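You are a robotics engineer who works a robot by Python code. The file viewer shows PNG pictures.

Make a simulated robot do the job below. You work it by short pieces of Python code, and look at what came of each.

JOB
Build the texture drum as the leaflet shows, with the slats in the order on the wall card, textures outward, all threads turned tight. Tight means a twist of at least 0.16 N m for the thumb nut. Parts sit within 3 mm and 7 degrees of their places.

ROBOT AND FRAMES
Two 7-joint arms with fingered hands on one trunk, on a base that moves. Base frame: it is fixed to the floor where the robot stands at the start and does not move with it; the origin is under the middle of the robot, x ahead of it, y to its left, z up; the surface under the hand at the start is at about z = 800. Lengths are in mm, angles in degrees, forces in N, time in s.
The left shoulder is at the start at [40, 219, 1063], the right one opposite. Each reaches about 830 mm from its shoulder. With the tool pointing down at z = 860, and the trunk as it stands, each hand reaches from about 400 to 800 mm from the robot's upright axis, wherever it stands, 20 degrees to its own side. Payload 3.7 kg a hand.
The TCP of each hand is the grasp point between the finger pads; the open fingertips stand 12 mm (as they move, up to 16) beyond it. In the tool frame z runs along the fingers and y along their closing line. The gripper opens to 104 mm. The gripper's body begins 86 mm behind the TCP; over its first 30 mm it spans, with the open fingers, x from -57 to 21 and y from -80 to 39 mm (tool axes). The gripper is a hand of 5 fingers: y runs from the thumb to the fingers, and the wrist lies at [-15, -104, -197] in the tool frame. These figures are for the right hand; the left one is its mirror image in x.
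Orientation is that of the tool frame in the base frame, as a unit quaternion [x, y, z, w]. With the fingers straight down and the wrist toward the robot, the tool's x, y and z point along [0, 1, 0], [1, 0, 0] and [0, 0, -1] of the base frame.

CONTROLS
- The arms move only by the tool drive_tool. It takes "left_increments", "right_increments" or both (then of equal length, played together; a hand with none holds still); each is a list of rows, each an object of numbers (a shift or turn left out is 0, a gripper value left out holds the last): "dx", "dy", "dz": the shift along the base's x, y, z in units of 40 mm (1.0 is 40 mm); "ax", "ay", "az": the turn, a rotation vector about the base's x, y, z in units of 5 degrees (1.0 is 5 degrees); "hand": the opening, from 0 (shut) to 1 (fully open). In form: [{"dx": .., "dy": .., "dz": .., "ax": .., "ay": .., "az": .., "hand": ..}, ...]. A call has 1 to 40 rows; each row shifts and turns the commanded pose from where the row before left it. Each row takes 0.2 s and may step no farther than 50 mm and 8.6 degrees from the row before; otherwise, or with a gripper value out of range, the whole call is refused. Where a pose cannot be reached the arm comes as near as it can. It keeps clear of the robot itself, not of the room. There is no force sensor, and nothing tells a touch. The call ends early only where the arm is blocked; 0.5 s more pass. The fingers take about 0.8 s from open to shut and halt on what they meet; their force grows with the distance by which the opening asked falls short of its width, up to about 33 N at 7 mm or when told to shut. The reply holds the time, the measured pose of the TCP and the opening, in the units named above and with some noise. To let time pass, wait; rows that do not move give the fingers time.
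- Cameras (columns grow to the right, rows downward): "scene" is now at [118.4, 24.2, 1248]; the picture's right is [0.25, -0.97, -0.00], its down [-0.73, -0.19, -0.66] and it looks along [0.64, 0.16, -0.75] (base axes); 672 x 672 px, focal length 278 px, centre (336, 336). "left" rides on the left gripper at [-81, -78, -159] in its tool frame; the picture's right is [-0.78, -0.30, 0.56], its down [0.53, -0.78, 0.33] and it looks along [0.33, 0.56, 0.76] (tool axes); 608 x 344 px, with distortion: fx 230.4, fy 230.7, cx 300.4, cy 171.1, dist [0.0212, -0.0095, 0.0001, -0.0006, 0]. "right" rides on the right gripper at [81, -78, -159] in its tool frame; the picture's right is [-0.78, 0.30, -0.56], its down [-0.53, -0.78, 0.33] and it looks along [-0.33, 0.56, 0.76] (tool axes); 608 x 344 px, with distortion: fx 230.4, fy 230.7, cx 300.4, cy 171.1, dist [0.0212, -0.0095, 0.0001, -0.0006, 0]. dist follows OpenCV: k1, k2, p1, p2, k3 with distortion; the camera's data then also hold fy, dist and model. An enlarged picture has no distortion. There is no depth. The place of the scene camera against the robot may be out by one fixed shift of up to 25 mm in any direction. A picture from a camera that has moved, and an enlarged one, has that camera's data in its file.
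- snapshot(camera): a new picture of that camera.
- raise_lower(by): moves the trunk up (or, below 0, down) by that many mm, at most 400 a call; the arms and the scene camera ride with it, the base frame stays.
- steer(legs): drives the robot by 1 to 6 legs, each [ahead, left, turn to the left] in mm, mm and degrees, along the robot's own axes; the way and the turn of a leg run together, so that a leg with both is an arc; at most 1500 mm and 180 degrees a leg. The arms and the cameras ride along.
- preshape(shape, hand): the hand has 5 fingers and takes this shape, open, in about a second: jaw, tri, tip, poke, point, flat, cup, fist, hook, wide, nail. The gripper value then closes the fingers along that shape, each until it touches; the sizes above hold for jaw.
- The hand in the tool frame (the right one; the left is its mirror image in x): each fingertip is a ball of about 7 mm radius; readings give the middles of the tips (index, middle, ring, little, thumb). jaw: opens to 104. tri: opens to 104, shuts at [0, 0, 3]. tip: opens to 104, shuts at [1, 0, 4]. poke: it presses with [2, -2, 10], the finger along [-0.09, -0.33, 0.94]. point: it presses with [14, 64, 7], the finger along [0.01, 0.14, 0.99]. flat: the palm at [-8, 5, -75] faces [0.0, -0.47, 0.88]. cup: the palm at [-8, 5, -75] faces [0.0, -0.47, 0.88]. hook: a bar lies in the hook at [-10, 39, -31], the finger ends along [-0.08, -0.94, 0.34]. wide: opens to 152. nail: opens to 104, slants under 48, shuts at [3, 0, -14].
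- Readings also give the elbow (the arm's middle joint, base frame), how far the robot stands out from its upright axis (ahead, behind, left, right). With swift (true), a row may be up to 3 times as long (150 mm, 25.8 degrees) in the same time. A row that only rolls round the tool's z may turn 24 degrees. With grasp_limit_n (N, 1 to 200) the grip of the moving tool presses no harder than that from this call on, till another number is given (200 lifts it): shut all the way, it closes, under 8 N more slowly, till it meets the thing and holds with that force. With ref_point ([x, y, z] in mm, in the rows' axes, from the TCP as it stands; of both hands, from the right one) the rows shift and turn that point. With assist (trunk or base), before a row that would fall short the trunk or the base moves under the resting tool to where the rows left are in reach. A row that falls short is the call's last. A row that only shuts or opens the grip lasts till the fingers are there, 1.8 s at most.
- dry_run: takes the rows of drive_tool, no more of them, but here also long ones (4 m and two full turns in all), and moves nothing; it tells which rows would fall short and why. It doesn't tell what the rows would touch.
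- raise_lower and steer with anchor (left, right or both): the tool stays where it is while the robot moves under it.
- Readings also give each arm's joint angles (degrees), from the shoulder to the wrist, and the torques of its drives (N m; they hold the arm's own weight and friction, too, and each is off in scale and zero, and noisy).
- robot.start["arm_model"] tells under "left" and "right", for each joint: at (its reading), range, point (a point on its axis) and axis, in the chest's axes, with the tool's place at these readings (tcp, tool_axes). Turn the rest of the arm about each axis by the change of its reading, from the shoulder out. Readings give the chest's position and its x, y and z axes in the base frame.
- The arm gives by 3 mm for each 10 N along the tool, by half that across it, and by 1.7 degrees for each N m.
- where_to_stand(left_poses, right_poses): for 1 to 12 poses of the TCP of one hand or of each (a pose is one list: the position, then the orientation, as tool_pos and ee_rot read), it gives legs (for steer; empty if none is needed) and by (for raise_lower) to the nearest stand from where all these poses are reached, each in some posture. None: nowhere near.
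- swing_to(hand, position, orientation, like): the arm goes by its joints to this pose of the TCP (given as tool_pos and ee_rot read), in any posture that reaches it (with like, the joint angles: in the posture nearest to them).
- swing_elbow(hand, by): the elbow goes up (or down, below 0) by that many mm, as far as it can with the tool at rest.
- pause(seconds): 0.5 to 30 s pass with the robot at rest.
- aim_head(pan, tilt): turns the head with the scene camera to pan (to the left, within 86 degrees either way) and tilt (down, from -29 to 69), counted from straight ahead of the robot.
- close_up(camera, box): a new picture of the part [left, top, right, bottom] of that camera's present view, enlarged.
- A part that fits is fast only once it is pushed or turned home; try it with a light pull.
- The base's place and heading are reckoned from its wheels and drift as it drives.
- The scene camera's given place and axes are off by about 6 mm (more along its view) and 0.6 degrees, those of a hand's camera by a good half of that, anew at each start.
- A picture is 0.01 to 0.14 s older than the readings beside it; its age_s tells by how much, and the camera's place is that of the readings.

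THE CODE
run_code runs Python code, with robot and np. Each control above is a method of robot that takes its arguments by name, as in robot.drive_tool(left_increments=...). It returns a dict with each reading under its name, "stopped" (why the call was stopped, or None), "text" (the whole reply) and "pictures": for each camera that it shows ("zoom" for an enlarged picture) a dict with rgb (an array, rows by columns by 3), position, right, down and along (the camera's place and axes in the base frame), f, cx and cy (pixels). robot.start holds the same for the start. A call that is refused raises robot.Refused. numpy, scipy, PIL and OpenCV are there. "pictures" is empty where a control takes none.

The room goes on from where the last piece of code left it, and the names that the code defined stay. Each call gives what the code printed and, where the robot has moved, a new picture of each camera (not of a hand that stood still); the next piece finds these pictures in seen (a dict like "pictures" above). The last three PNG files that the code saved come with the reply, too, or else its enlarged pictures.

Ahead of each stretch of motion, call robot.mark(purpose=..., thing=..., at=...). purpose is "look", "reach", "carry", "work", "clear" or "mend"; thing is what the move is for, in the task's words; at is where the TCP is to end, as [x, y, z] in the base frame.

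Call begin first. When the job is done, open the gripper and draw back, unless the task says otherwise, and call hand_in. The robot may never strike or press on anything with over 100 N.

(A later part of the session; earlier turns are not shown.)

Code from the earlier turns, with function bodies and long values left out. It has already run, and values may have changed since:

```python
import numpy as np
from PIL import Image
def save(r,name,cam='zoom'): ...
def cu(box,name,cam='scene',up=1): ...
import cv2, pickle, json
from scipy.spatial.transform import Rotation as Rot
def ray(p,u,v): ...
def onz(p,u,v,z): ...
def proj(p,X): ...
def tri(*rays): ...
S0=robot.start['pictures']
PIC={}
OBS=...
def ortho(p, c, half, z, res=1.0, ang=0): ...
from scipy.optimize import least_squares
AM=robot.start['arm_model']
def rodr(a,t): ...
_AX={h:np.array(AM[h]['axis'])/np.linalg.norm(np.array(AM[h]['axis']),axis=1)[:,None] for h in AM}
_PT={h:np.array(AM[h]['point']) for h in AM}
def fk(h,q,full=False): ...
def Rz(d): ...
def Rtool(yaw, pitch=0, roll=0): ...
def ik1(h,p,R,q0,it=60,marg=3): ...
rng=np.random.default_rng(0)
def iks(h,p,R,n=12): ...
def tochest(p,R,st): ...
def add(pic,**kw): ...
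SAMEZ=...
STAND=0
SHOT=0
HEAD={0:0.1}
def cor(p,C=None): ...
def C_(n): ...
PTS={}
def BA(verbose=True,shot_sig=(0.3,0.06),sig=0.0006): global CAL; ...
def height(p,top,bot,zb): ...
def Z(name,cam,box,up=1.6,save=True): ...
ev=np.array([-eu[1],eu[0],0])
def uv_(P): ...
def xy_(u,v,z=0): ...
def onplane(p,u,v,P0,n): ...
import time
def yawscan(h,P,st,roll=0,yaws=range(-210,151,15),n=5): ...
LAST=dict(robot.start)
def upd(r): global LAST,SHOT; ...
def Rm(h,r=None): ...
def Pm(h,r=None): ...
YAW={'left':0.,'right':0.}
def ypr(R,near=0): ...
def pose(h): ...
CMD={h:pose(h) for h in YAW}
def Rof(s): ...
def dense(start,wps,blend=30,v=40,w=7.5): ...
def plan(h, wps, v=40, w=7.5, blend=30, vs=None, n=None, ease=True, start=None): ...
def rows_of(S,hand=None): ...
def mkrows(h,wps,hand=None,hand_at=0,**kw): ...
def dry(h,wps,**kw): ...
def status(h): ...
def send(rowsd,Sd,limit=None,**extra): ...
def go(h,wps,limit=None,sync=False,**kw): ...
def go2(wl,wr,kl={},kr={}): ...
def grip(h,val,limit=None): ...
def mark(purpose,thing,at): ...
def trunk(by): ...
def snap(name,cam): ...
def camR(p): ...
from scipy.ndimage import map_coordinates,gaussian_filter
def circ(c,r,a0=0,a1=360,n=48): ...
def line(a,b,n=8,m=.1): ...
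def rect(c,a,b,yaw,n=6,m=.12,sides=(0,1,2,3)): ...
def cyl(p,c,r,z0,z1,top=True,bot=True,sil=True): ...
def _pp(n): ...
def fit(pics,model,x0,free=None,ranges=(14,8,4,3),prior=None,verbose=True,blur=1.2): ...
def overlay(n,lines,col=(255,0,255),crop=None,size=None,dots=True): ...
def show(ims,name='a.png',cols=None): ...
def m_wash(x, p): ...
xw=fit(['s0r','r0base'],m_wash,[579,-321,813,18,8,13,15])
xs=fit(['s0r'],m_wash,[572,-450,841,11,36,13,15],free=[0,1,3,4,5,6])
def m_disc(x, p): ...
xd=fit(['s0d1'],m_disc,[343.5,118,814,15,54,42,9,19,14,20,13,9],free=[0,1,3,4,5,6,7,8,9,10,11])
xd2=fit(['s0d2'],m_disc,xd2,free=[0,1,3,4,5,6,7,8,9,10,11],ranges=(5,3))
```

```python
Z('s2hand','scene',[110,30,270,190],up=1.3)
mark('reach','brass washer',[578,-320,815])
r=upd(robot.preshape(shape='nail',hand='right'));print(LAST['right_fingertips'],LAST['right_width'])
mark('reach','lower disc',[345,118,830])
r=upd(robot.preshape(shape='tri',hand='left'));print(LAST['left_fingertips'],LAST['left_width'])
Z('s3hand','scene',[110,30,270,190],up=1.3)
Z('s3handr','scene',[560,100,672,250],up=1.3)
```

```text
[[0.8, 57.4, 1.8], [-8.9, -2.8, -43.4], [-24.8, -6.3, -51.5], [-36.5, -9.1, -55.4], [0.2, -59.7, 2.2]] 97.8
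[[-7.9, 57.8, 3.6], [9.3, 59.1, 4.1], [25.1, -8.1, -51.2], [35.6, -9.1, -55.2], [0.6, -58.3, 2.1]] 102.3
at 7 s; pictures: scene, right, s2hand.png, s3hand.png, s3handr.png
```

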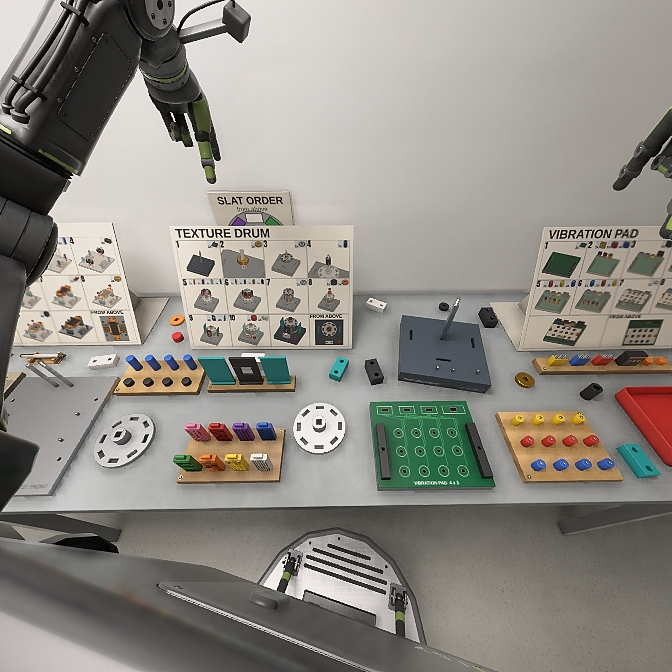

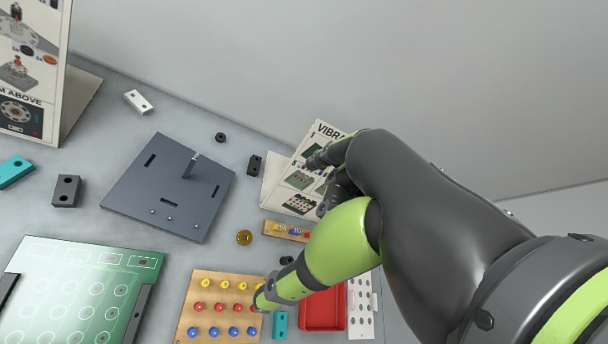

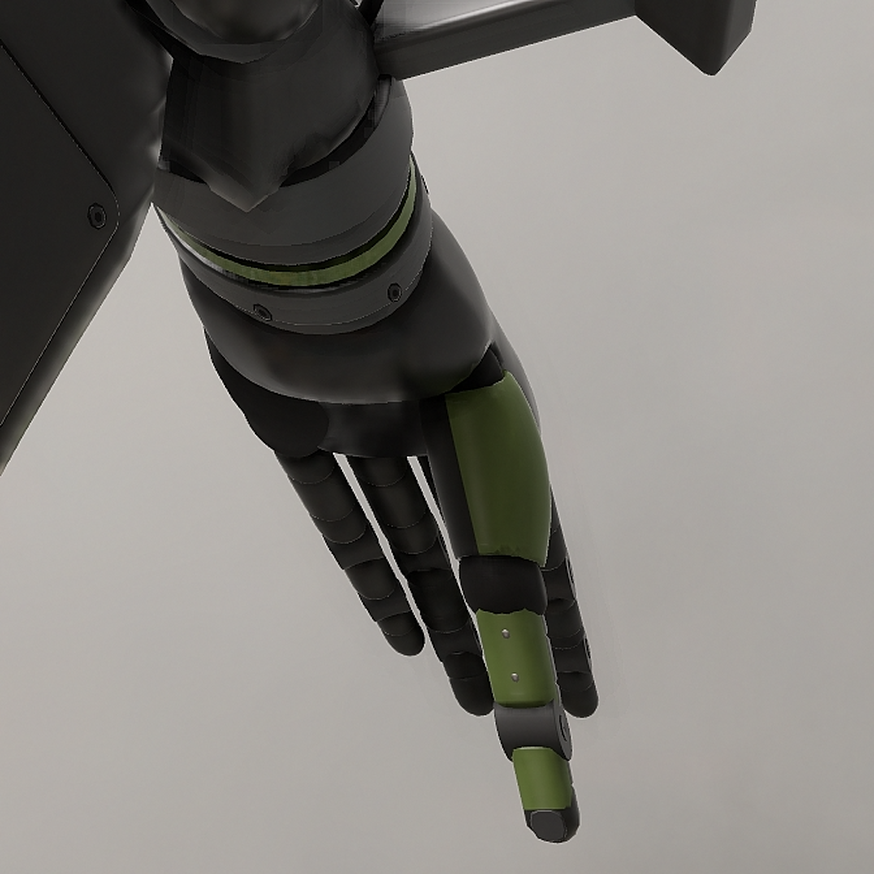

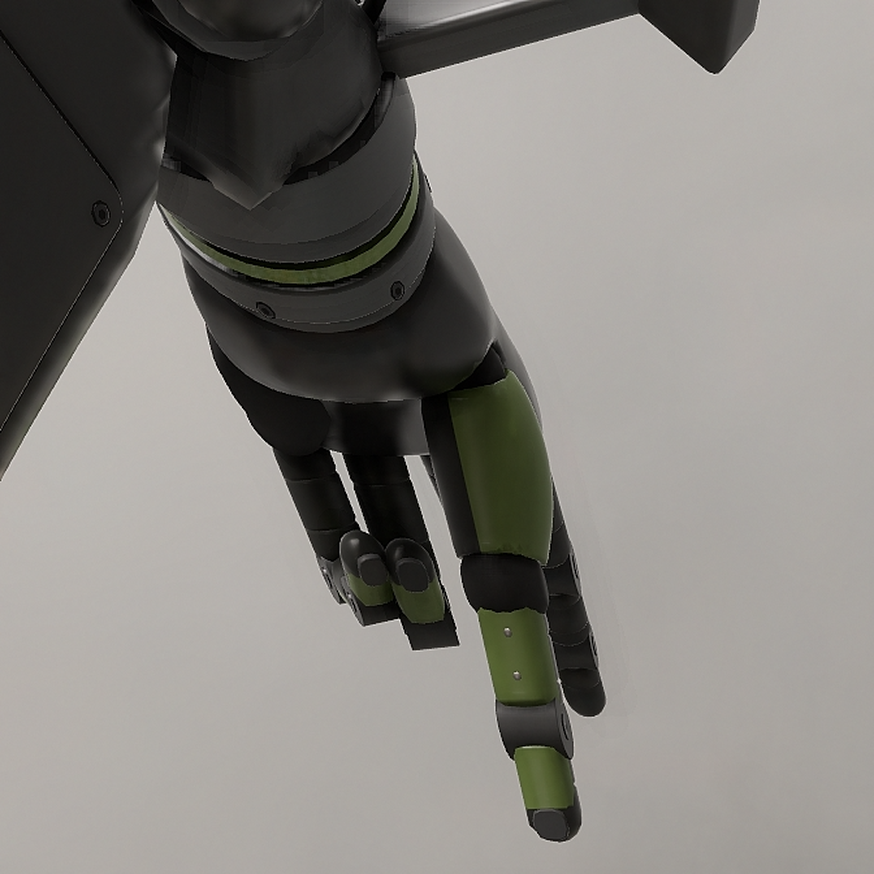

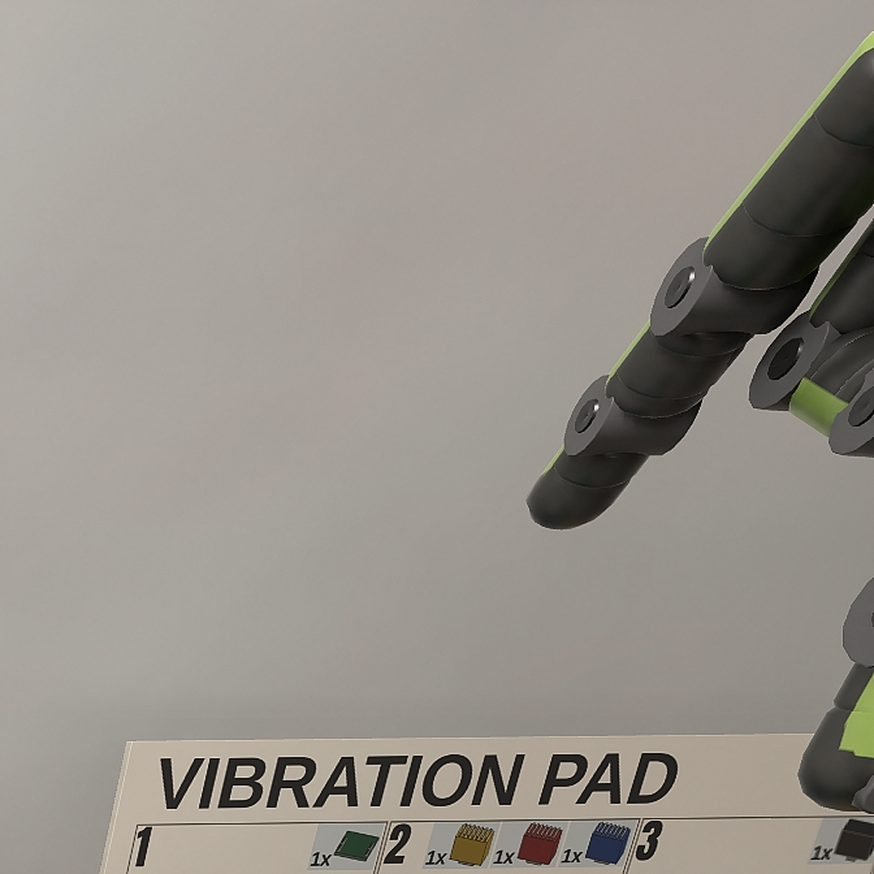

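```python
SL={'white':0,'purple':45,'orange':90,'pink':135,'red':180,'yellow':225,'blue':270,'green':315}
RK={'white':(0,0),'yellow':(0,1),'orange':(0,2),'green':(0,3),'blue':(1,0),'purple':(1,1),'red':(1,2),'pink':(1,3)}
def best(h,P,R,st,n=8):
    p,Rc=tochest(P,R,st);w=p+Rc@np.array([15 if h=='left' else -15,-104,-197]);d=np.linalg.norm(w-_PT[h][1])
    if d>608:return d,None,-1
    lo,hi=np.array(AM[h]['range']).T;bq=None;bm=-1
    for k in range(n):
        q,e=ik1(h,p,Rc,np.array(AM[h]['at']) if k==0 else rng.uniform(lo,hi),it=40)
        if e<1:
            m=np.minimum(q-lo,hi-q).min()
            if m>bm:bm,bq=m,q
    return d,bq,bm
sh=np.array([629,-119,912.])
for (u,v,hd,zc) in [(40,-300,15,1200),(50,-360,15,1200),(50,-360,5,1200),(50,-300,5,1200)]:
    b=xy_(u,v);st=(b[0],b[1],hd,zc);print((u,v,hd,zc))
    for c,a in SL.items():
        th=4.1+a;P=sh+Rz(th)@[42.6,0,0];Pk=xy_(283.5+56*RK[c][0],123.4+44*RK[c][1],870);s=''
        for nm,yp,yk in[('A',(th+360)%360-180,15),('B',(th+180)%360-180,-165)]:
            d,q,m=best('left',P,Rtool(yp,0,-22),st);d2,q2,m2=best('left',Pk,Rtool(yk,0,-22),st)
            s+=f'  {nm} yaw{yp:5.0f} d{d:4.0f} m{m:3.0f} pick d{d2:4.0f} m{m2:3.0f} |'
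        print(f'{c:7s}',s)
```

```text
(40, -300, 15, 1200)
white     A yaw -176 d 708 m -1 pick d 345 m 25 |  B yaw    4 d 479 m 43 pick d 364 m 16 |
purple    A yaw -131 d 704 m -1 pick d 402 m 38 |  B yaw   49 d 443 m 27 pick d 427 m 12 |
orange    A yaw  -86 d 626 m -1 pick d 422 m 34 |  B yaw   94 d 481 m  6 pick d 401 m 10 |
pink      A yaw  -41 d 502 m 43 pick d 478 m 41 |  B yaw  139 d 559 m  8 pick d 468 m 22 |
red       A yaw    4 d 396 m 37 pick d 439 m 19 |  B yaw -176 d 627 m -1 pick d 446 m  6 |
yellow    A yaw   49 d 403 m 15 pick d 383 m 32 |  B yaw -131 d 653 m -1 pick d 381 m 10 |
blue      A yaw   94 d 515 m 16 pick d 366 m 30 |  B yaw  -86 d 626 m -1 pick d 413 m 17 |
green     A yaw  139 d 637 m -1 pick d 462 m 21 |  B yaw  -41 d 557 m 33 pick d 425 m 14 |
(50, -360, 15, 1200)
white     A yaw -176 d 674 m -1 pick d 395 m 33 |  B yaw    4 d 460 m 54 pick d 380 m  8 |
purple    A yaw -131 d 680 m -1 pick d 450 m 39 |  B yaw   49 d 416 m 38 pick d 445 m 10 |
orange    A yaw  -86 d 613 m -1 pick d 475 m 38 |  B yaw   94 d 445 m  5 pick d 428 m 20 |
pink      A yaw  -41 d 493 m 37 pick d 529 m 48 |  B yaw  139 d 521 m -1 pick d 495 m 24 |
red       A yaw    4 d 379 m 33 pick d 489 m 35 |  B yaw -176 d 592 m  3 pick d 469 m 21 |
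yellow    A yaw   49 d 367 m 21 pick d 435 m 27 |  B yaw -131 d 624 m -1 pick d 402 m 14 |
blue      A yaw   94 d 472 m  6 pick d 411 m 33 |  B yaw  -86 d 604 m 16 pick d 425 m  5 |
green     A yaw  139 d 596 m -1 pick d 516 m 24 |  B yaw  -41 d 540 m 39 pick d 456 m 11 |
(50, -360, 5, 1200)
white     A yaw -176 d 636 m -1 pick d 397 m 22 |  B yaw    4 d 423 m 44 pick d 356 m 27 |
purple    A yaw -131 d 642 m -1 pick d 448 m 33 |  B yaw   49 d 379 m 25 pick d 421 m 17 |
orange    A yaw  -86 d 576 m 30 pick d 479 m 15 |  B yaw   94 d 408 m  6 pick d 409 m 30 |
pink      A yaw  -41 d 457 m 40 pick d 529 m 42 |  B yaw  139 d 484 m  4 pick d 475 m 33 |
red       A yaw    4 d 343 m 24 pick d 488 m 30 |  B yaw -176 d 555 m 10 pick d 447 m 26 |
yellow    A yaw   49 d 331 m 13 pick d 437 m 11 |  B yaw -131 d 586 m  5 pick d 381 m 26 |
blue      A yaw   94 d 437 m  9 pick d 408 m 31 |  B yaw  -86 d 566 m 30 pick d 399 m 21 |
green     A yaw  139 d 560 m -1 pick d 520 m 35 |  B yaw  -41 d 502 m 52 pick d 440 m 19 |
(50, -300, 5, 1200)
white     A yaw -176 d 662 m -1 pick d 343 m 25 |  B yaw    4 d 432 m 46 pick d 329 m 10 |
purple    A yaw -131 d 656 m -1 pick d 394 m 30 |  B yaw   49 d 397 m 21 pick d 392 m  8 |
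orange    A yaw  -86 d 579 m 17 pick d 423 m 30 |  B yaw   94 d 437 m  3 pick d 371 m 26 |
pink      A yaw  -41 d 456 m 52 pick d 473 m 35 |  B yaw  139 d 515 m -1 pick d 437 m 15 |
red       A yaw    4 d 350 m 26 pick d 433 m 32 |  B yaw -176 d 582 m  3 pick d 413 m 13 |
yellow    A yaw   49 d 360 m 19 pick d 382 m 28 |  B yaw -131 d 606 m  9 pick d 348 m 24 |
blue      A yaw   94 d 474 m -1 pick d 356 m 28 |  B yaw  -86 d 578 m 22 pick d 375 m  6 |
green     A yaw  139 d 594 m -1 pick d 464 m 25 |  B yaw  -41 d 509 m 43 pick d 398 m 22 |
at 7 s; pictures: none, as the robot has not moved
```

```python
def _ang(a,u,v): # rotation angle about a taking u to v (vectorised)
    u=u-(u*a).sum(-1,keepdims=True)*a;v=v-(v*a).sum(-1,keepdims=True)*a
    return np.arctan2((np.cross(u,v)*a).sum(-1),(u*v).sum(-1))
def _rot(a,t): return Rot.from_rotvec(np.outer(t,a)).as_matrix()
def _three(a1,a2,a3,R,sg):
    # R = R1(t1)R2(t2)R3(t3), axes about perpendicular
    v=R@a3;u=np.broadcast_to(a3,v.shape);c=a1@a2;n=np.cross(a1,a2)
    al=(c*(u@a2)-v@a1)/(c*c-1);be=(c*(v@a1)-u@a2)/(c*c-1)
    ga=sg*np.sqrt(np.maximum(0,(1-al**2-be**2-2*al*be*c)/(n@n)))
    z=al[:,None]*a1+be[:,None]*a2+ga[:,None]*n
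    t2=_ang(a2,u,z);t1=_ang(a1,z,v)
    M=np.transpose(_rot(a1,t1)@_rot(a2,t2),(0,2,1))@R
    t3=_ang(a3,np.broadcast_to(a2,v.shape),M@a2)
    return np.stack([t1,t2,t3],1)
def ikall(h,p,R,N=72):
    m=AM[h];A=_AX[h];P=_PT[h];at=np.array(m['at']);lo,hi=np.array(m['range']).T
    T0=np.array(m['tool_axes']).T;Rt=R@T0.T
    w=p+Rt@(P[5]-np.array(m['tcp']));S=P[1];d=np.linalg.norm(w-S)
    l1=np.linalg.norm(P[3]-S);l2=np.linalg.norm(P[5]-P[3]);c=(d*d-l1*l1-l2*l2)/(2*l1*l2)
    if abs(c)>=1:return np.zeros((0,7)),np.zeros(0),np.zeros((0,3)),d
    c0=(P[3]-S)@(P[5]-P[3])/l1/l2
    t4=np.arccos(c)-np.arccos(c0);R4=rodr(A[3],t4);w0=P[3]+R4@(P[5]-P[3])-S
    Ra=Rot.align_vectors([w-S],[w0])[0].as_matrix()
    Rs=_rot((w-S)/d,np.linspace(0,2*np.pi,N,endpoint=False))@Ra
    Rw=np.transpose(Rs@R4,(0,2,1))@Rt;E=S+Rs@(P[3]-S);Q=[];EE=[]
    for s1 in(1,-1):
        a=_three(A[0],A[1],A[2],Rs,s1)
        for s2 in(1,-1):
            b=_three(A[4],A[5],A[6],Rw,s2)
            q=at+np.degrees(np.c_[a,np.full(N,t4),b]);mid=(lo+hi)/2;q=(q-mid+180)%360-180+mid
            Q.append(q);EE.append(E)
    Q=np.vstack(Q);EE=np.vstack(EE);M=np.minimum(Q-lo,hi-Q).min(1);k=M>0
    return Q[k],M[k],EE[k],d
Q,M,E,d=ikall('left',*fk('left',[60,40,-30,60,20,-50,10]));print(len(Q),np.abs(fk('left',Q[3])[0]-fk('left',Q[-1])[0]).max())
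def marg(h,P,R,st):
    Q,M,E,d=ikall(h,*tochest(P,R,st))
    k=(E[:,1]*(1 if h=='left' else -1)>150) if len(M) else []
    if len(M)==0 or not k.any():return -1,None,d
    i=np.argmax(np.where(k,M,-9));return M[i],Q[i],d
OPT={'white':'B','purple':'B','orange':'A','pink':'A','red':'A','yellow':'A','blue':'B','green':'B'}
def poses(c,o,roll=-25):
    th=4.1+SL[c];P=sh+Rz(th)@[42.6,0,0];Pk=xy_(283.5+56*RK[c][0],123.4+44*RK[c][1],870)
    yp,yk=((th+360)%360-180,15) if o=='A' else((th+180)%360-180,-165)
    return [(P,Rtool(yp,0,roll)),(P+[0,0,90],Rtool(yp,0,roll)),(Pk,Rtool(yk,0,roll)),(Pk+[0,0,90],Rtool(yk,0,roll))]
res=[]
for u in(20,45):
 for v in(-280,-320,-360,-400):
  for hd in(-5,0,5,10):
   for zc in(1200,1230):
    b=xy_(u,v);st=(b[0],b[1],hd,zc)
    ms=[min(marg('left',P,R,st)[0] for P,R in poses(c,o)) for c,o in OPT.items()]
    res.append((min(ms),u,v,hd,zc,np.round(ms)))
res.sort(key=lambda r:-r[0])
for r in res[:12]:print(r)
p=cor(snap('s3','scene'));print('leg',uv_(onz(p,562,528,0)),uv_(onz(p,98,532,0)),'base front',onz(p,335,529,200))
```

```text
105 0.21405611085918963
(np.float64(19.058690653650842), 20, -320, 0, 1230, array([21., 23., 22., 33., 25., 23., 19., 36.]))
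(np.float64(18.734073351080212), 20, -360, 0, 1230, array([25., 29., 21., 36., 24., 19., 23., 41.]))
(np.float64(18.471592743693122), 20, -320, 0, 1200, array([19., 27., 22., 30., 24., 22., 18., 37.]))
(np.float64(18.337656969727902), 20, -320, -5, 1230, array([18., 29., 27., 33., 21., 18., 24., 37.]))
(np.float64(17.99366821908322), 45, -360, 5, 1230, array([22., 24., 23., 35., 23., 18., 19., 37.]))
(np.float64(17.873725753107607), 20, -360, 0, 1200, array([23., 30., 20., 32., 23., 18., 26., 39.]))
(np.float64(17.127228325943406), 45, -360, 5, 1200, array([21., 24., 22., 31., 22., 17., 19., 37.]))
(np.float64(16.585326669327856), 20, -320, -5, 1200, array([17., 28., 25., 30., 20., 18., 26., 36.]))
(np.float64(16.01919292898367), 45, -320, 0, 1230, array([16., 23., 29., 30., 19., 18., 18., 34.]))
(np.float64(15.848509174265786), 20, -400, 0, 1230, array([30., 29., 18., 33., 25., 16., 27., 44.]))
(np.float64(15.737716180468738), 45, -360, 10, 1200, array([17., 21., 16., 35., 26., 21., 16., 32.]))
(np.float64(15.244696835162898), 45, -280, 5, 1230, array([15., 16., 25., 35., 25., 26., 18., 30.]))
leg [ 275.03 -932.19    0.  ] [283.86 958.58  -0.  ] base front [251.38  62.66 200.  ]
at 9 s; pictures: none, as the robot has not moved
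```

```python
OFF={'left':[],'right':[]}
def note_off():
    for h in OFF:
        p=robot.snapshot(camera=h)['pictures'][h];R=Rm(h);OFF[h].append((R.T@(p['position']-Pm(h)),R.T@camR(p)))
note_off()
wl=[[480,410,1160,20,0,-10],[260,442,1030,0,0,-25]];wr=[[471,4,1030,0,0,25]]
dry('left',wl);dry('right',wr)
```

```text
12 rows: every row is in reach
left fingertips at the last pose, as now bent (base frame): [[317.0, 432.0, 1033.0], [318.0, 447.0, 1025.0], [252.0, 486.0, 1071.0], [250.0, 500.0, 1071.0], [199.0, 440.0, 1030.0]]
10 rows: every row is in reach
right fingertips at the last pose, as now bent (base frame): [[527.0, 5.0, 1031.0], [465.0, -24.0, 1072.0], [462.0, -42.0, 1072.0], [460.0, -54.0, 1073.0], [409.0, 5.0, 1031.0]]
at 11 s; pictures: scene
```

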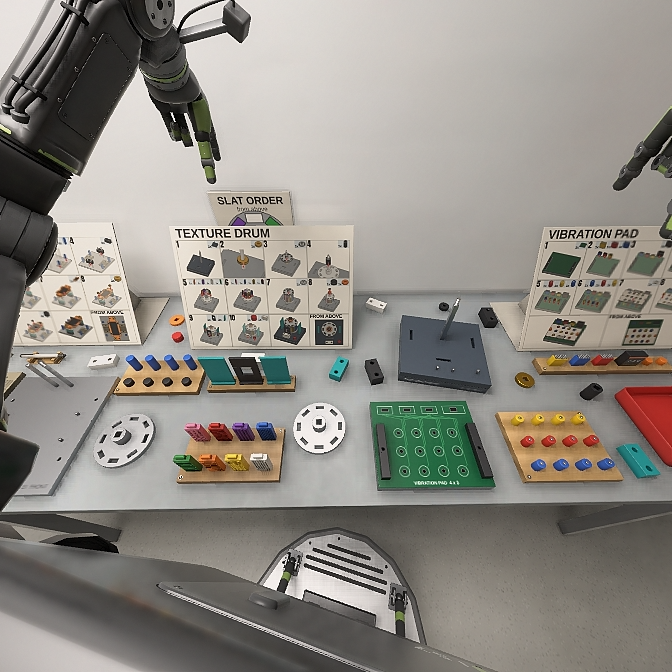

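```python
mark('reach','brass washer',[471,4,1030])
go2(wl,wr,dict(hand=0.5,blend=80),dict(hand=0.52))
note_off()
print(LAST['left_fingertips'],LAST['right_fingertips'],LAST['chest position'])
for h in OFF:
    print(h,np.array([o[0] for o in OFF[h]]))
snap('l4','left');snap('r4','right');snap('s4','scene')
Z('s4hand','scene',[300,110,560,370],up=2)
Z('r4base','right',[280,60,608,344],up=2.4)
Z('l4d','left',[130,130,500,344],up=2.4)
```

```text
left pose [ 258.9   440.2  1031.     -0.08    0.02  -25.5 ] err [-1.1  -1.8   1.   -0.08  0.02 -0.5 ] w 51.0 q [ 78. 127. -85. 121. 126. -50. -12.] elb [-132.  481. 1243.] t 14.2
right pose [ 471.1     3.5  1032.5    -0.02    0.08   24.57] err [ 0.1  -0.5   2.5  -0.02  0.08 -0.43] w 54.2 q [  73.   32.  -70.  118. -132.   79.  -90.] elb [ 310. -370. 1132.] t 14.2
[[-9.7, 33.1, 3.7], [9.1, 33.3, 4.9], [25.0, -7.2, -55.5], [36.4, -7.9, -62.3], [0.2, -34.0, 3.2]] [[0.2, 34.2, -9.5], [-8.7, -4.2, -46.9], [-25.6, -7.1, -54.1], [-37.1, -8.9, -62.2], [-0.4, -35.6, -9.9]] [1.3, 2.4, 1202.0]
left [[ -80.24  -79.47 -156.78]
 [ -81.26  -78.94 -157.59]]
right [[  82.    -77.95 -157.58]
 [  81.89  -79.36 -159.17]]
at 14 s; pictures: scene, right, left, s4hand.png, r4base.png, l4d.png
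```

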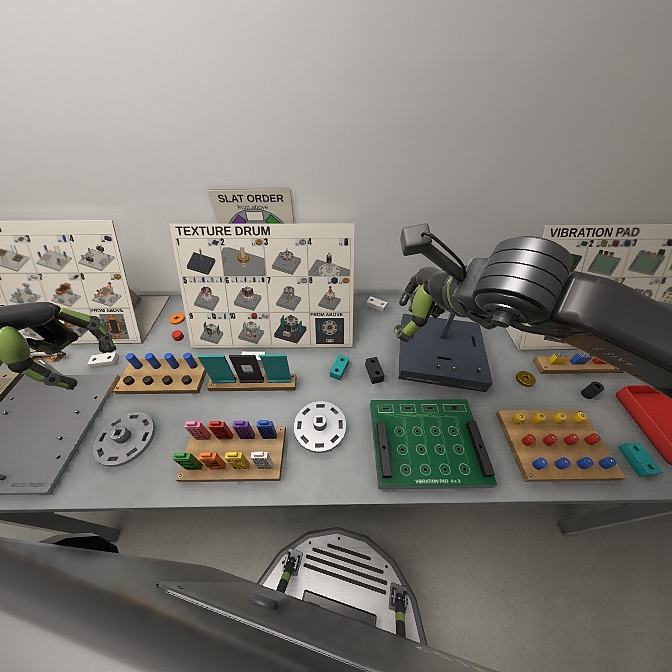

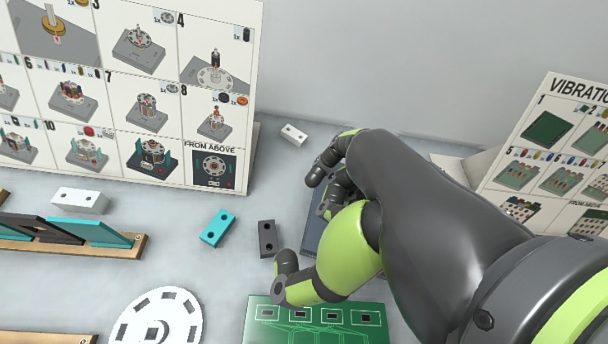

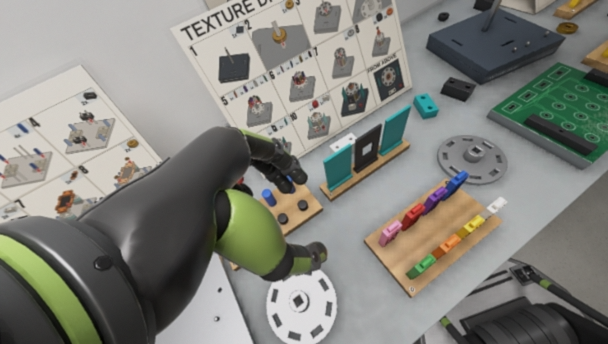

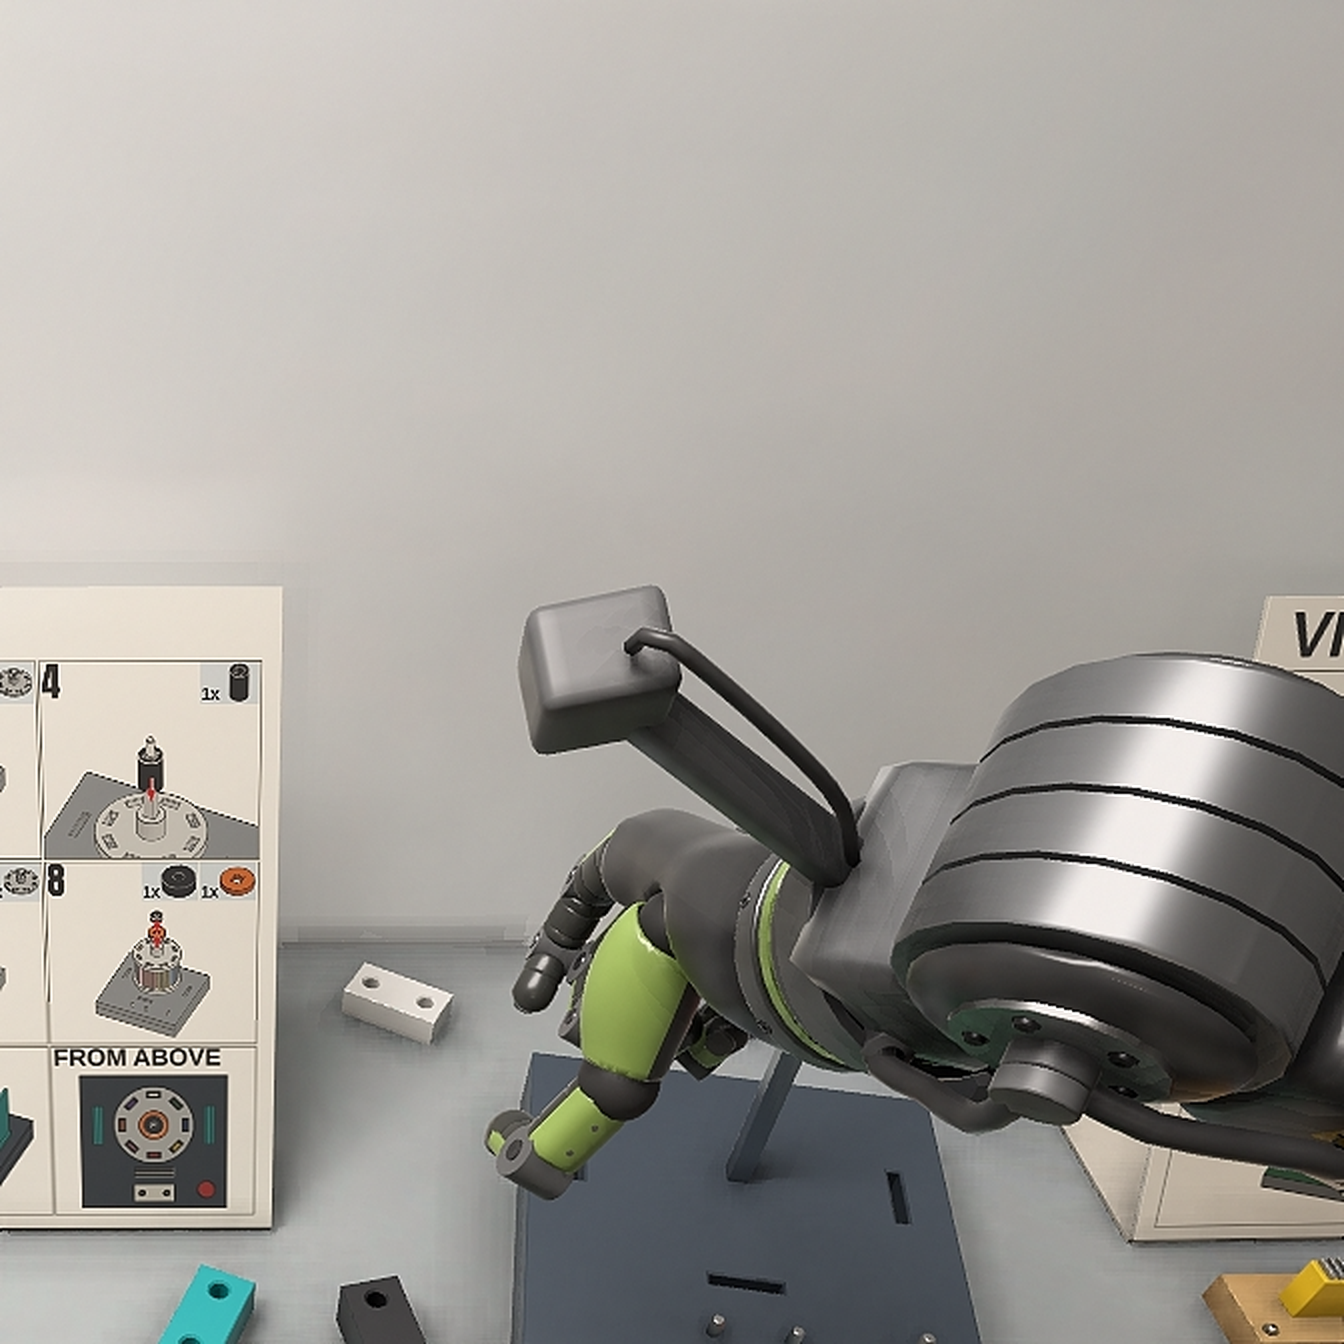

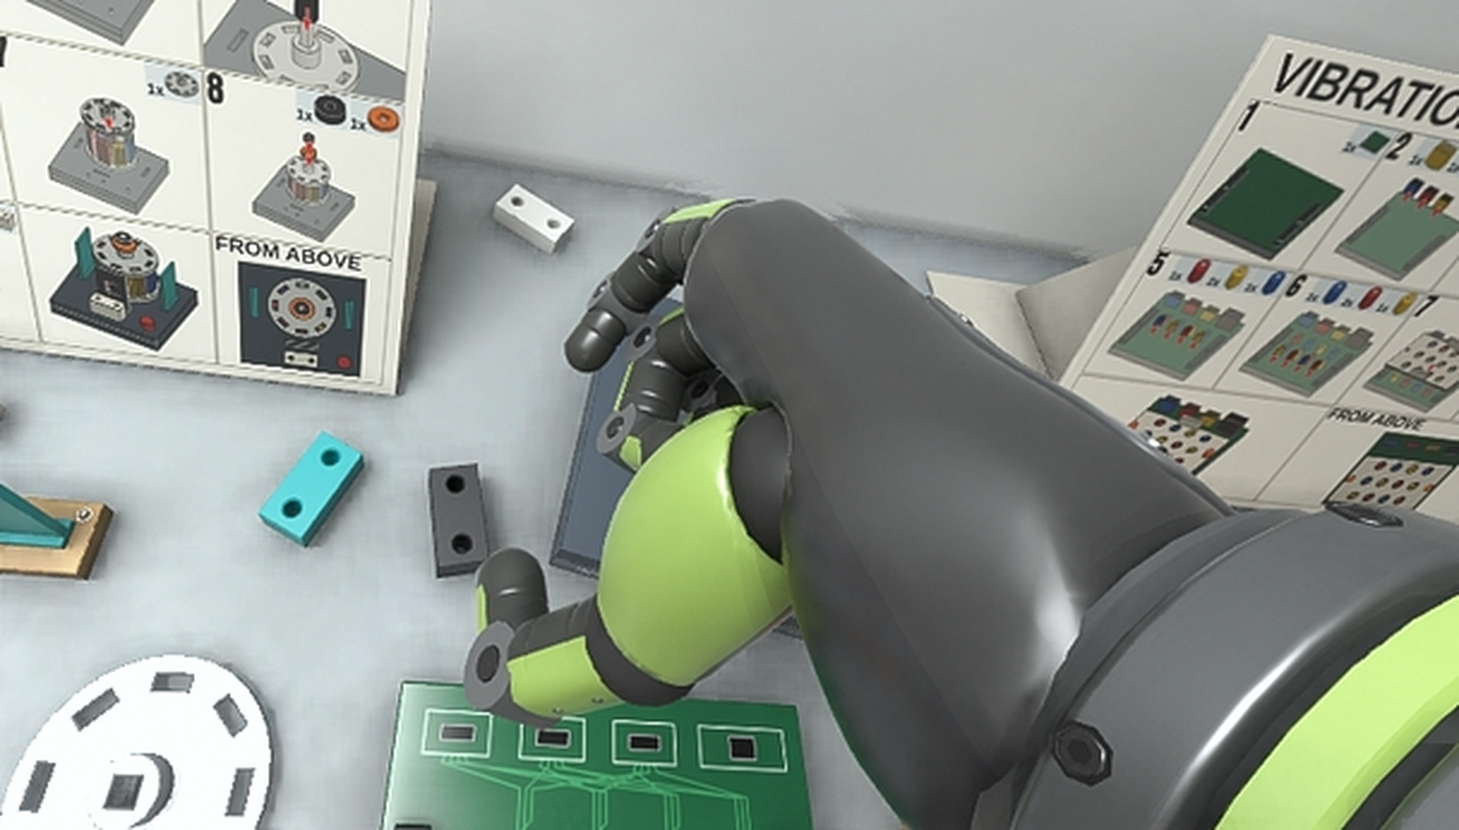

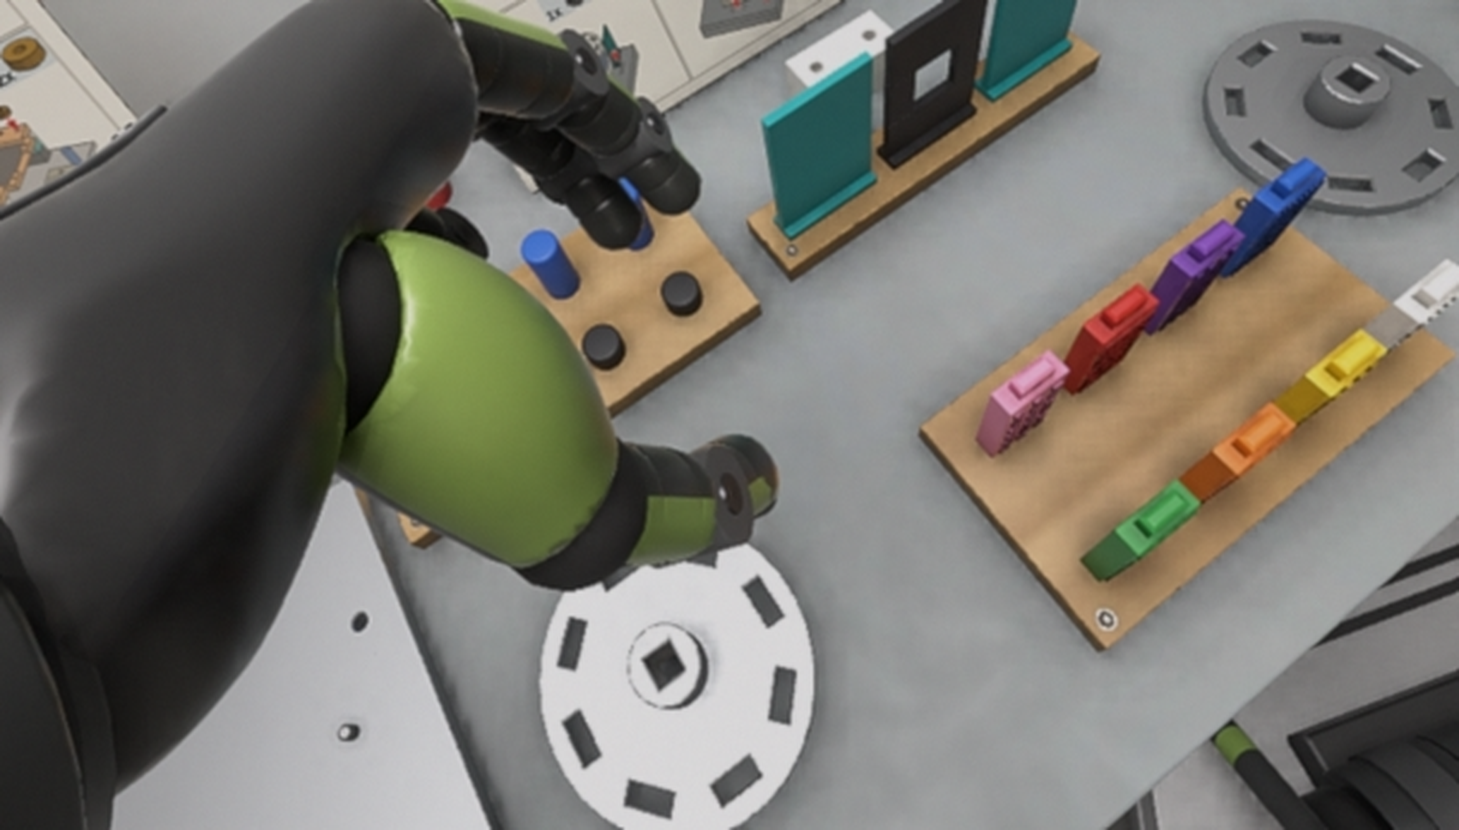

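```python
t0=time.time()
Z('ref_lf','scene',[165,215,365,355],up=1,save=False)
Z('ref_lf1','scene',[165,220,270,355],up=1,save=False)
Z('ref_lf2','scene',[255,220,360,355],up=1,save=False)
Z('ref_pcb','scene',[365,380,505,500],up=1,save=False)
print(time.time()-t0)
LM={}  # name: (ref picture, normal, radius)
nlf=np.cross(ev,PTS['lfTR']-PTS['lfBR']);nlf/=np.linalg.norm(nlf);nlf*=np.sign(nlf[2]);print(nlf)
def addlm(name,pic,uv,P0,n,rad):
    X=onplane(C_(pic),*uv,P0,n);LM[name]=(pic,np.array(n,float),rad);OBS[name]={pic:tuple(uv)};PTS[name]=X
def patch(p,X,n,rad,res):
    e1=ev-(ev@n)*n;e1/=np.linalg.norm(e1);e2=np.cross(n,e1);N=int(round(rad/res))
    i,j=np.meshgrid(np.arange(-N,N+1),np.arange(-N,N+1),indexing='ij')
    uv=proj(p,(X+res*(j[...,None]*e1+i[...,None]*e2)).reshape(-1,3)).reshape(2*N+1,2*N+1,2).astype(np.float32)
    g=p['rgb'].astype(np.float32).mean(2)
    return cv2.remap(g,uv[...,0],uv[...,1],cv2.INTER_CUBIC,borderMode=cv2.BORDER_REPLICATE),e1,e2,uv
def match(k,n,srch=8,res=.4,thr=.72):
    ref,nr,rad=LM[k];pr=C_(ref);p=C_(n);X=onplane(pr,*OBS[k][ref],PTS[k],nr)
    a,e1,e2,_=patch(pr,X,nr,rad,res);b,_,_,uv=patch(p,X,nr,rad+srch,res)
    H,W=p['rgb'].shape[:2];m=int(srch/res*.8);c=uv[m:-m,m:-m]
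    if c.min()<0 or c[...,0].max()>W or c[...,1].max()>H:return None
    f=lambda g:cv2.GaussianBlur(g,(0,0),1.5)-cv2.GaussianBlur(g,(0,0),7)
    s=cv2.matchTemplate(f(b),f(a),cv2.TM_CCOEFF_NORMED);i,j=np.unravel_index(s.argmax(),s.shape)
    if s[i,j]<thr or min(i,j)<1 or max(i,j)>s.shape[0]-2:return None
    di=.5*(s[i-1,j]-s[i+1,j])/(s[i-1,j]-2*s[i,j]+s[i+1,j]);dj=.5*(s[i,j-1]-s[i,j+1])/(s[i,j-1]-2*s[i,j]+s[i,j+1]);c=(s.shape[0]-1)/2
    return proj(p,X+res*((j+dj-c)*e1+(i+di-c)*e2)),s[i,j]
def auto_lm(prefix,pic,P0,n,rad,inside,N=14,mind=40):
    p=C_(pic);g=p['rgb'].mean(2).astype(np.float32)
    e=cv2.cornerMinEigenVal(cv2.GaussianBlur(g,(0,0),1),int(rad*p['f']/np.linalg.norm(P0-p['position'])*1.2)|1)
    ii,jj=np.mgrid[20:g.shape[0]-20:6,20:g.shape[1]-20:6];o=np.argsort(-e[ii,jj].ravel());got=[]
    for t in o[:3000]:
        uv=(float(jj.ravel()[t]),float(ii.ravel()[t]));X=onplane(p,*uv,P0,n)
        if not inside(uv_(X)) or any(np.linalg.norm(X-y)<mind for y in got):continue
        addlm(f'{prefix}{len(got)}',pic,uv,P0,n,rad);got.append(X)
        if len(got)>=N:break
    print(prefix,len(got))
auto_lm('La','ref_lf1',PTS['lfBR'],nlf,18,lambda q:165<q[1]<335 and 875<q[2]<1045,N=6,mind=70)
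auto_lm('Lb','ref_lf2',PTS['lfBR'],nlf,18,lambda q:-32<q[1]<120 and 830<q[2]<1045,N=8,mind=70)
c=uv_(PTS['c13']);print(c,uv_(PTS['pcbBL']),uv_(PTS['pcbBR']))
auto_lm('P','ref_pcb',PTS['c13'],np.array([0,0,1.]),14,lambda q:245<q[0]<400 and -262<q[1]<-115,N=8,mind=55)
show([overlay(n,[PTS[k] for k in LM if LM[k][0]==n]) for n in['ref_lf1','ref_lf2','ref_pcb']])
def survey(cam,tag,keys=None,srch=8,zoom=3.2,verbose=True):
    full=snap(f'{tag}{cam[0]}',cam);p=cor(full);H,W=full['rgb'].shape[:2];bw,bh=W/zoom,H/zoom
    if cam=='scene':bw=bh=W/4.5
    todo={}
    for k in (keys or LM):
        d=PTS[k]-p['position']
        if d@p['along']<.45*np.linalg.norm(d) or -d@LM[k][1]<.3*np.linalg.norm(d):continue
        q=proj(p,PTS[k]);r=LM[k][2]*full['f']/(d@p['along'])*1.3
        if r<q[0]<W-r and r<q[1]<H-r:todo[k]=(q,r)
    got=[];t=0
    while todo:
        k0=min(todo,key=lambda k:todo[k][0][0]);q,r=todo[k0];bestb=None
        for oy in np.linspace(-1,1,5):
            x0=min(max(0,q[0]-r-4),W-bw);y0=min(max(0,q[1]-bh/2+oy*max(0,bh/2-r-4)),H-bh)
            ins=[k for k,(a,b) in todo.items() if k==k0 or(x0+b<a[0]<x0+bw-b and y0+b<a[1]<y0+bh-b)]
            if bestb is None or len(ins)>len(bestb[2]):bestb=(x0,y0,ins)
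        x0,y0,ins=bestb;n=f'{tag}{cam[0]}_{t}';t+=1;Z(n,cam,[x0,y0,x0+bw,y0+bh],up=1,save=False)
        for k in ins:
            todo.pop(k)
            if (PIC[LM[k][0]]['cam'],PIC[LM[k][0]]['shot'])==(cam,SHOT):continue
            m=match(k,n,srch)
            if m is not None:OBS[k][n]=tuple(m[0]);got.append(k)
    if verbose:print(cam,'tiles',t,'matched',got)
t0=time.time()
survey('left','v4');survey('right','v4');print(time.time()-t0)
for n in['l0base','l0b','l0card','r0b','r1b','l1b','s1b','l2card','l2wb','s0b','s0card','s2lf']:
    g=[]
    for k in LM:
        if (PTS[k]-PIC[n]['position'])@PIC[n]['along']<50:continue
        m=match(k,n,8)
        if m is not None:OBS[k][n]=tuple(m[0]);g.append(k)
    print(n,g)
SAMEZ['pcb']+=[k for k in LM if k[0]=='P']
BA(verbose=False);print({k:PTS[k] for k in['bFL','bFLb','tip','br','c13']})
```

```text
2.4582860469818115
[-0.83 -0.22  0.51]
La 6
Lb 8
[ 342.19 -206.59  826.72] [411.86 -85.   826.7 ] [ 411.87 -292.59  826.67]
P 7
left tiles 4 matched ['La0', 'La2', 'La5', 'Lb1', 'Lb3', 'La3', 'Lb0', 'Lb7', 'P4', 'P1', 'P3', 'P5']
right tiles 5 matched ['La2', 'La5', 'Lb1', 'Lb6', 'La3', 'Lb0', 'Lb3', 'Lb7', 'Lb4', 'Lb5', 'P4', 'P6']
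5.594357252120972
l0base ['Lb4', 'Lb5']
l0b ['Lb0', 'Lb3', 'Lb7']
l0card ['Lb1', 'Lb5']
r0b ['P1', 'P4', 'P5', 'P6']
r1b ['P4', 'P6']
l1b ['La5', 'Lb0', 'Lb1', 'Lb2', 'Lb3', 'Lb4', 'Lb5', 'Lb6', 'Lb7']
s1b ['Lb4', 'Lb7', 'P0', 'P1', 'P2', 'P3', 'P4', 'P5', 'P6']
l2card ['La0', 'La1', 'La4', 'La5', 'Lb1', 'Lb2', 'Lb4', 'Lb6']
l2wb ['La2', 'La3', 'La5']
s0b ['Lb7', 'P0', 'P1', 'P2', 'P3', 'P4', 'P5', 'P6']
s0card ['La0', 'La1', 'La2', 'La3', 'La5', 'Lb0', 'Lb1', 'Lb3', 'Lb4', 'Lb5']
s2lf ['La1', 'La5', 'Lb0', 'Lb1', 'Lb2', 'Lb3', 'Lb4', 'Lb5', 'Lb6']
scene [ 0.16  0.94  2.03  0.22 -0.23 -0.14]
left [ 1.69  2.79 -1.51  0.23 -0.38  0.13]
right [ 1.   -0.48  5.66  0.12 -0.13 -0.11]
shift [ -2.86  -3.35 -18.75]
sd [2.91 2.91 4.62 0.08 0.08 0.08 0.96 1.08 1.04 0.08 0.1  0.08 0.97 1.11 1.16 0.11 0.09 0.08 3.87 3.12 4.12]
st {} cost 78.64135161705588 m-n 258
{'bFL': array([505.08, -29.13, 838.68]), 'bFLb': array([504.84, -29.56, 802.7 ]), 'tip': array([ 630.72, -119.58,  973.53]), 'br': array([ 581.24, -322.26,  808.13]), 'c13': array([ 385.19, -111.4 ,  823.08])}
at 14 s; pictures: none, as the robot has not moved
```

```python
def steer(legs,**kw):
    global STAND
    r=upd(robot.steer(legs=legs,**kw));STAND+=1;HEAD[STAND]=LAST['robot x, y, heading'][2]
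    for h in CMD:
        CMD[h]=pose(h);YAW[h]=CMD[h][3]
    print(LAST['robot x, y, heading'],LAST['stands out'],LAST['chest position'],CMD,LAST['t']);return r
mark('reach','brass washer',[578,-320,1030])
steer([[107,-323.6,0]]);note_off()
for cam in['scene','left','right']:survey(cam,'v5',srch=20)
BA(verbose=False);print({k:PTS[k] for k in['bFL','bFLb','tip','br','c13']})
```

```text
[111.9, -336.3, 0.2] [537.0, 316.0, 596.0, 440.0] [114.2, -335.9, 1201.5] {'left': array([ 370.2 ,  103.5 , 1030.3 ,    0.08,   -0.02,  -25.15]), 'right': array([ 581.8 , -332.9 , 1033.7 ,    0.25,   -0.03,   24.91])} 17.1
scene tiles 3 matched ['La0', 'La1', 'La2', 'La4', 'La5', 'Lb2', 'Lb3', 'Lb6', 'Lb0', 'Lb1', 'Lb4', 'Lb5', 'Lb7', 'P1', 'P2', 'P3', 'P4', 'P5', 'P6']
left tiles 6 matched ['La1', 'Lb2', 'Lb6', 'La5', 'Lb1', 'Lb4', 'P1', 'P2', 'P3', 'P5']
right tiles 1 matched []
scene [ 0.16  0.94  1.99  0.2  -0.24 -0.15]
left [ 1.78  2.81 -1.56  0.24 -0.4   0.11]
right [ 1.14 -0.5   5.69  0.12 -0.13 -0.12]
shift [ -2.89  -3.48 -18.66]
sd [2.91 2.91 4.62 0.08 0.07 0.07 0.82 1.03 0.98 0.08 0.08 0.08 0.94 1.09 1.13 0.11 0.09 0.08 3.87 3.09 4.11]
st {0: array([ 2.46, -2.29,  0.04])} cost 80.89325495893533 m-n 316
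{'bFL': array([507.7 , -31.56, 838.5 ]), 'bFLb': array([507.47, -32.  , 802.48]), 'tip': array([ 633.46, -121.94,  973.47]), 'br': array([ 584.17, -324.84,  807.93]), 'c13': array([ 387.81, -113.98,  822.91])}
at 17 s; pictures: scene, right, left, 101_zoom.png, 102_zoom.png, 104_zoom.png
```

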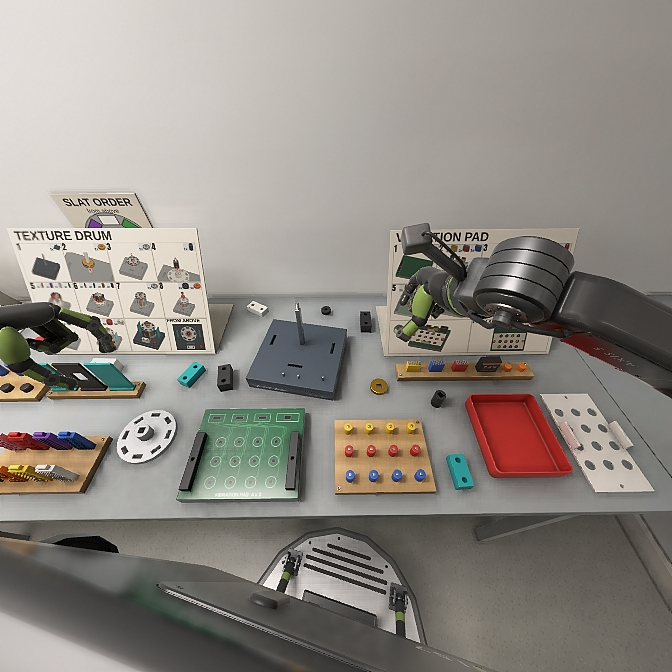

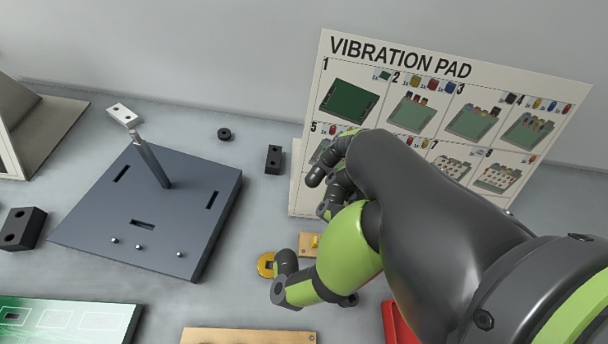

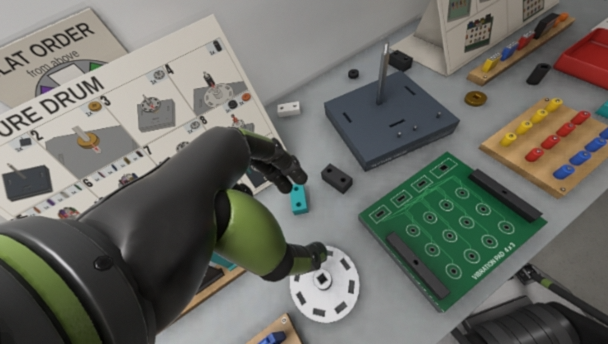

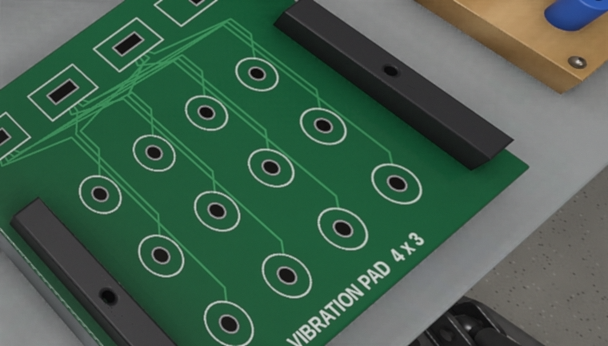

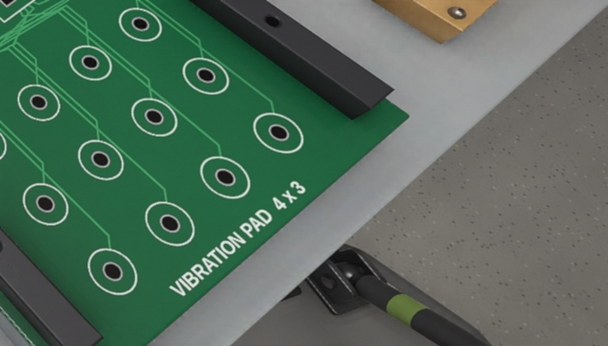

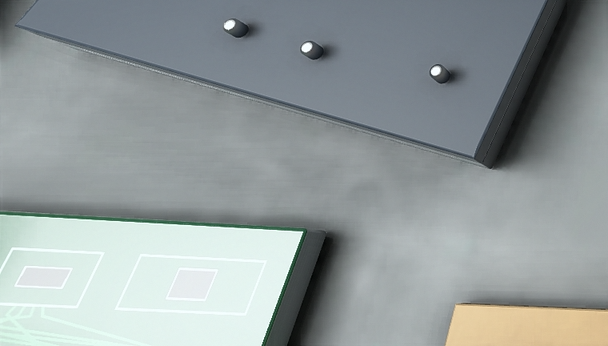

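```python
def ZA(name,cam,X,half,up=None,save=False):
    full=cor(snap('tmp',cam));H,W=full['rgb'].shape[:2];q=proj(full,X);d=(np.array(X)-full['position'])
    c=d@full['along']/np.linalg.norm(d)
    r=max(half*full['f']/(d@full['along'])/np.sqrt(c),H/12);rx=r*W/H
    r=min(r,H/2);rx=min(rx,W/2)
    x0=min(max(0,q[0]-rx),W-2*rx);y0=min(max(0,q[1]-r),H-2*r)
    return Z(name,cam,[x0,y0,x0+2*rx,y0+2*r],up=up or(1.6 if cam=='scene' else 2.4),save=save)
ZA('s5base','scene',[610,-120,870],125,save=True,up=1.8)
ZA('r5base','right',[610,-120,880],115,save=True)
ZA('l5base','left',[615,-120,880],125,save=True)
```

```text
at 17 s; pictures: s5base.png, r5base.png, l5base.png
```

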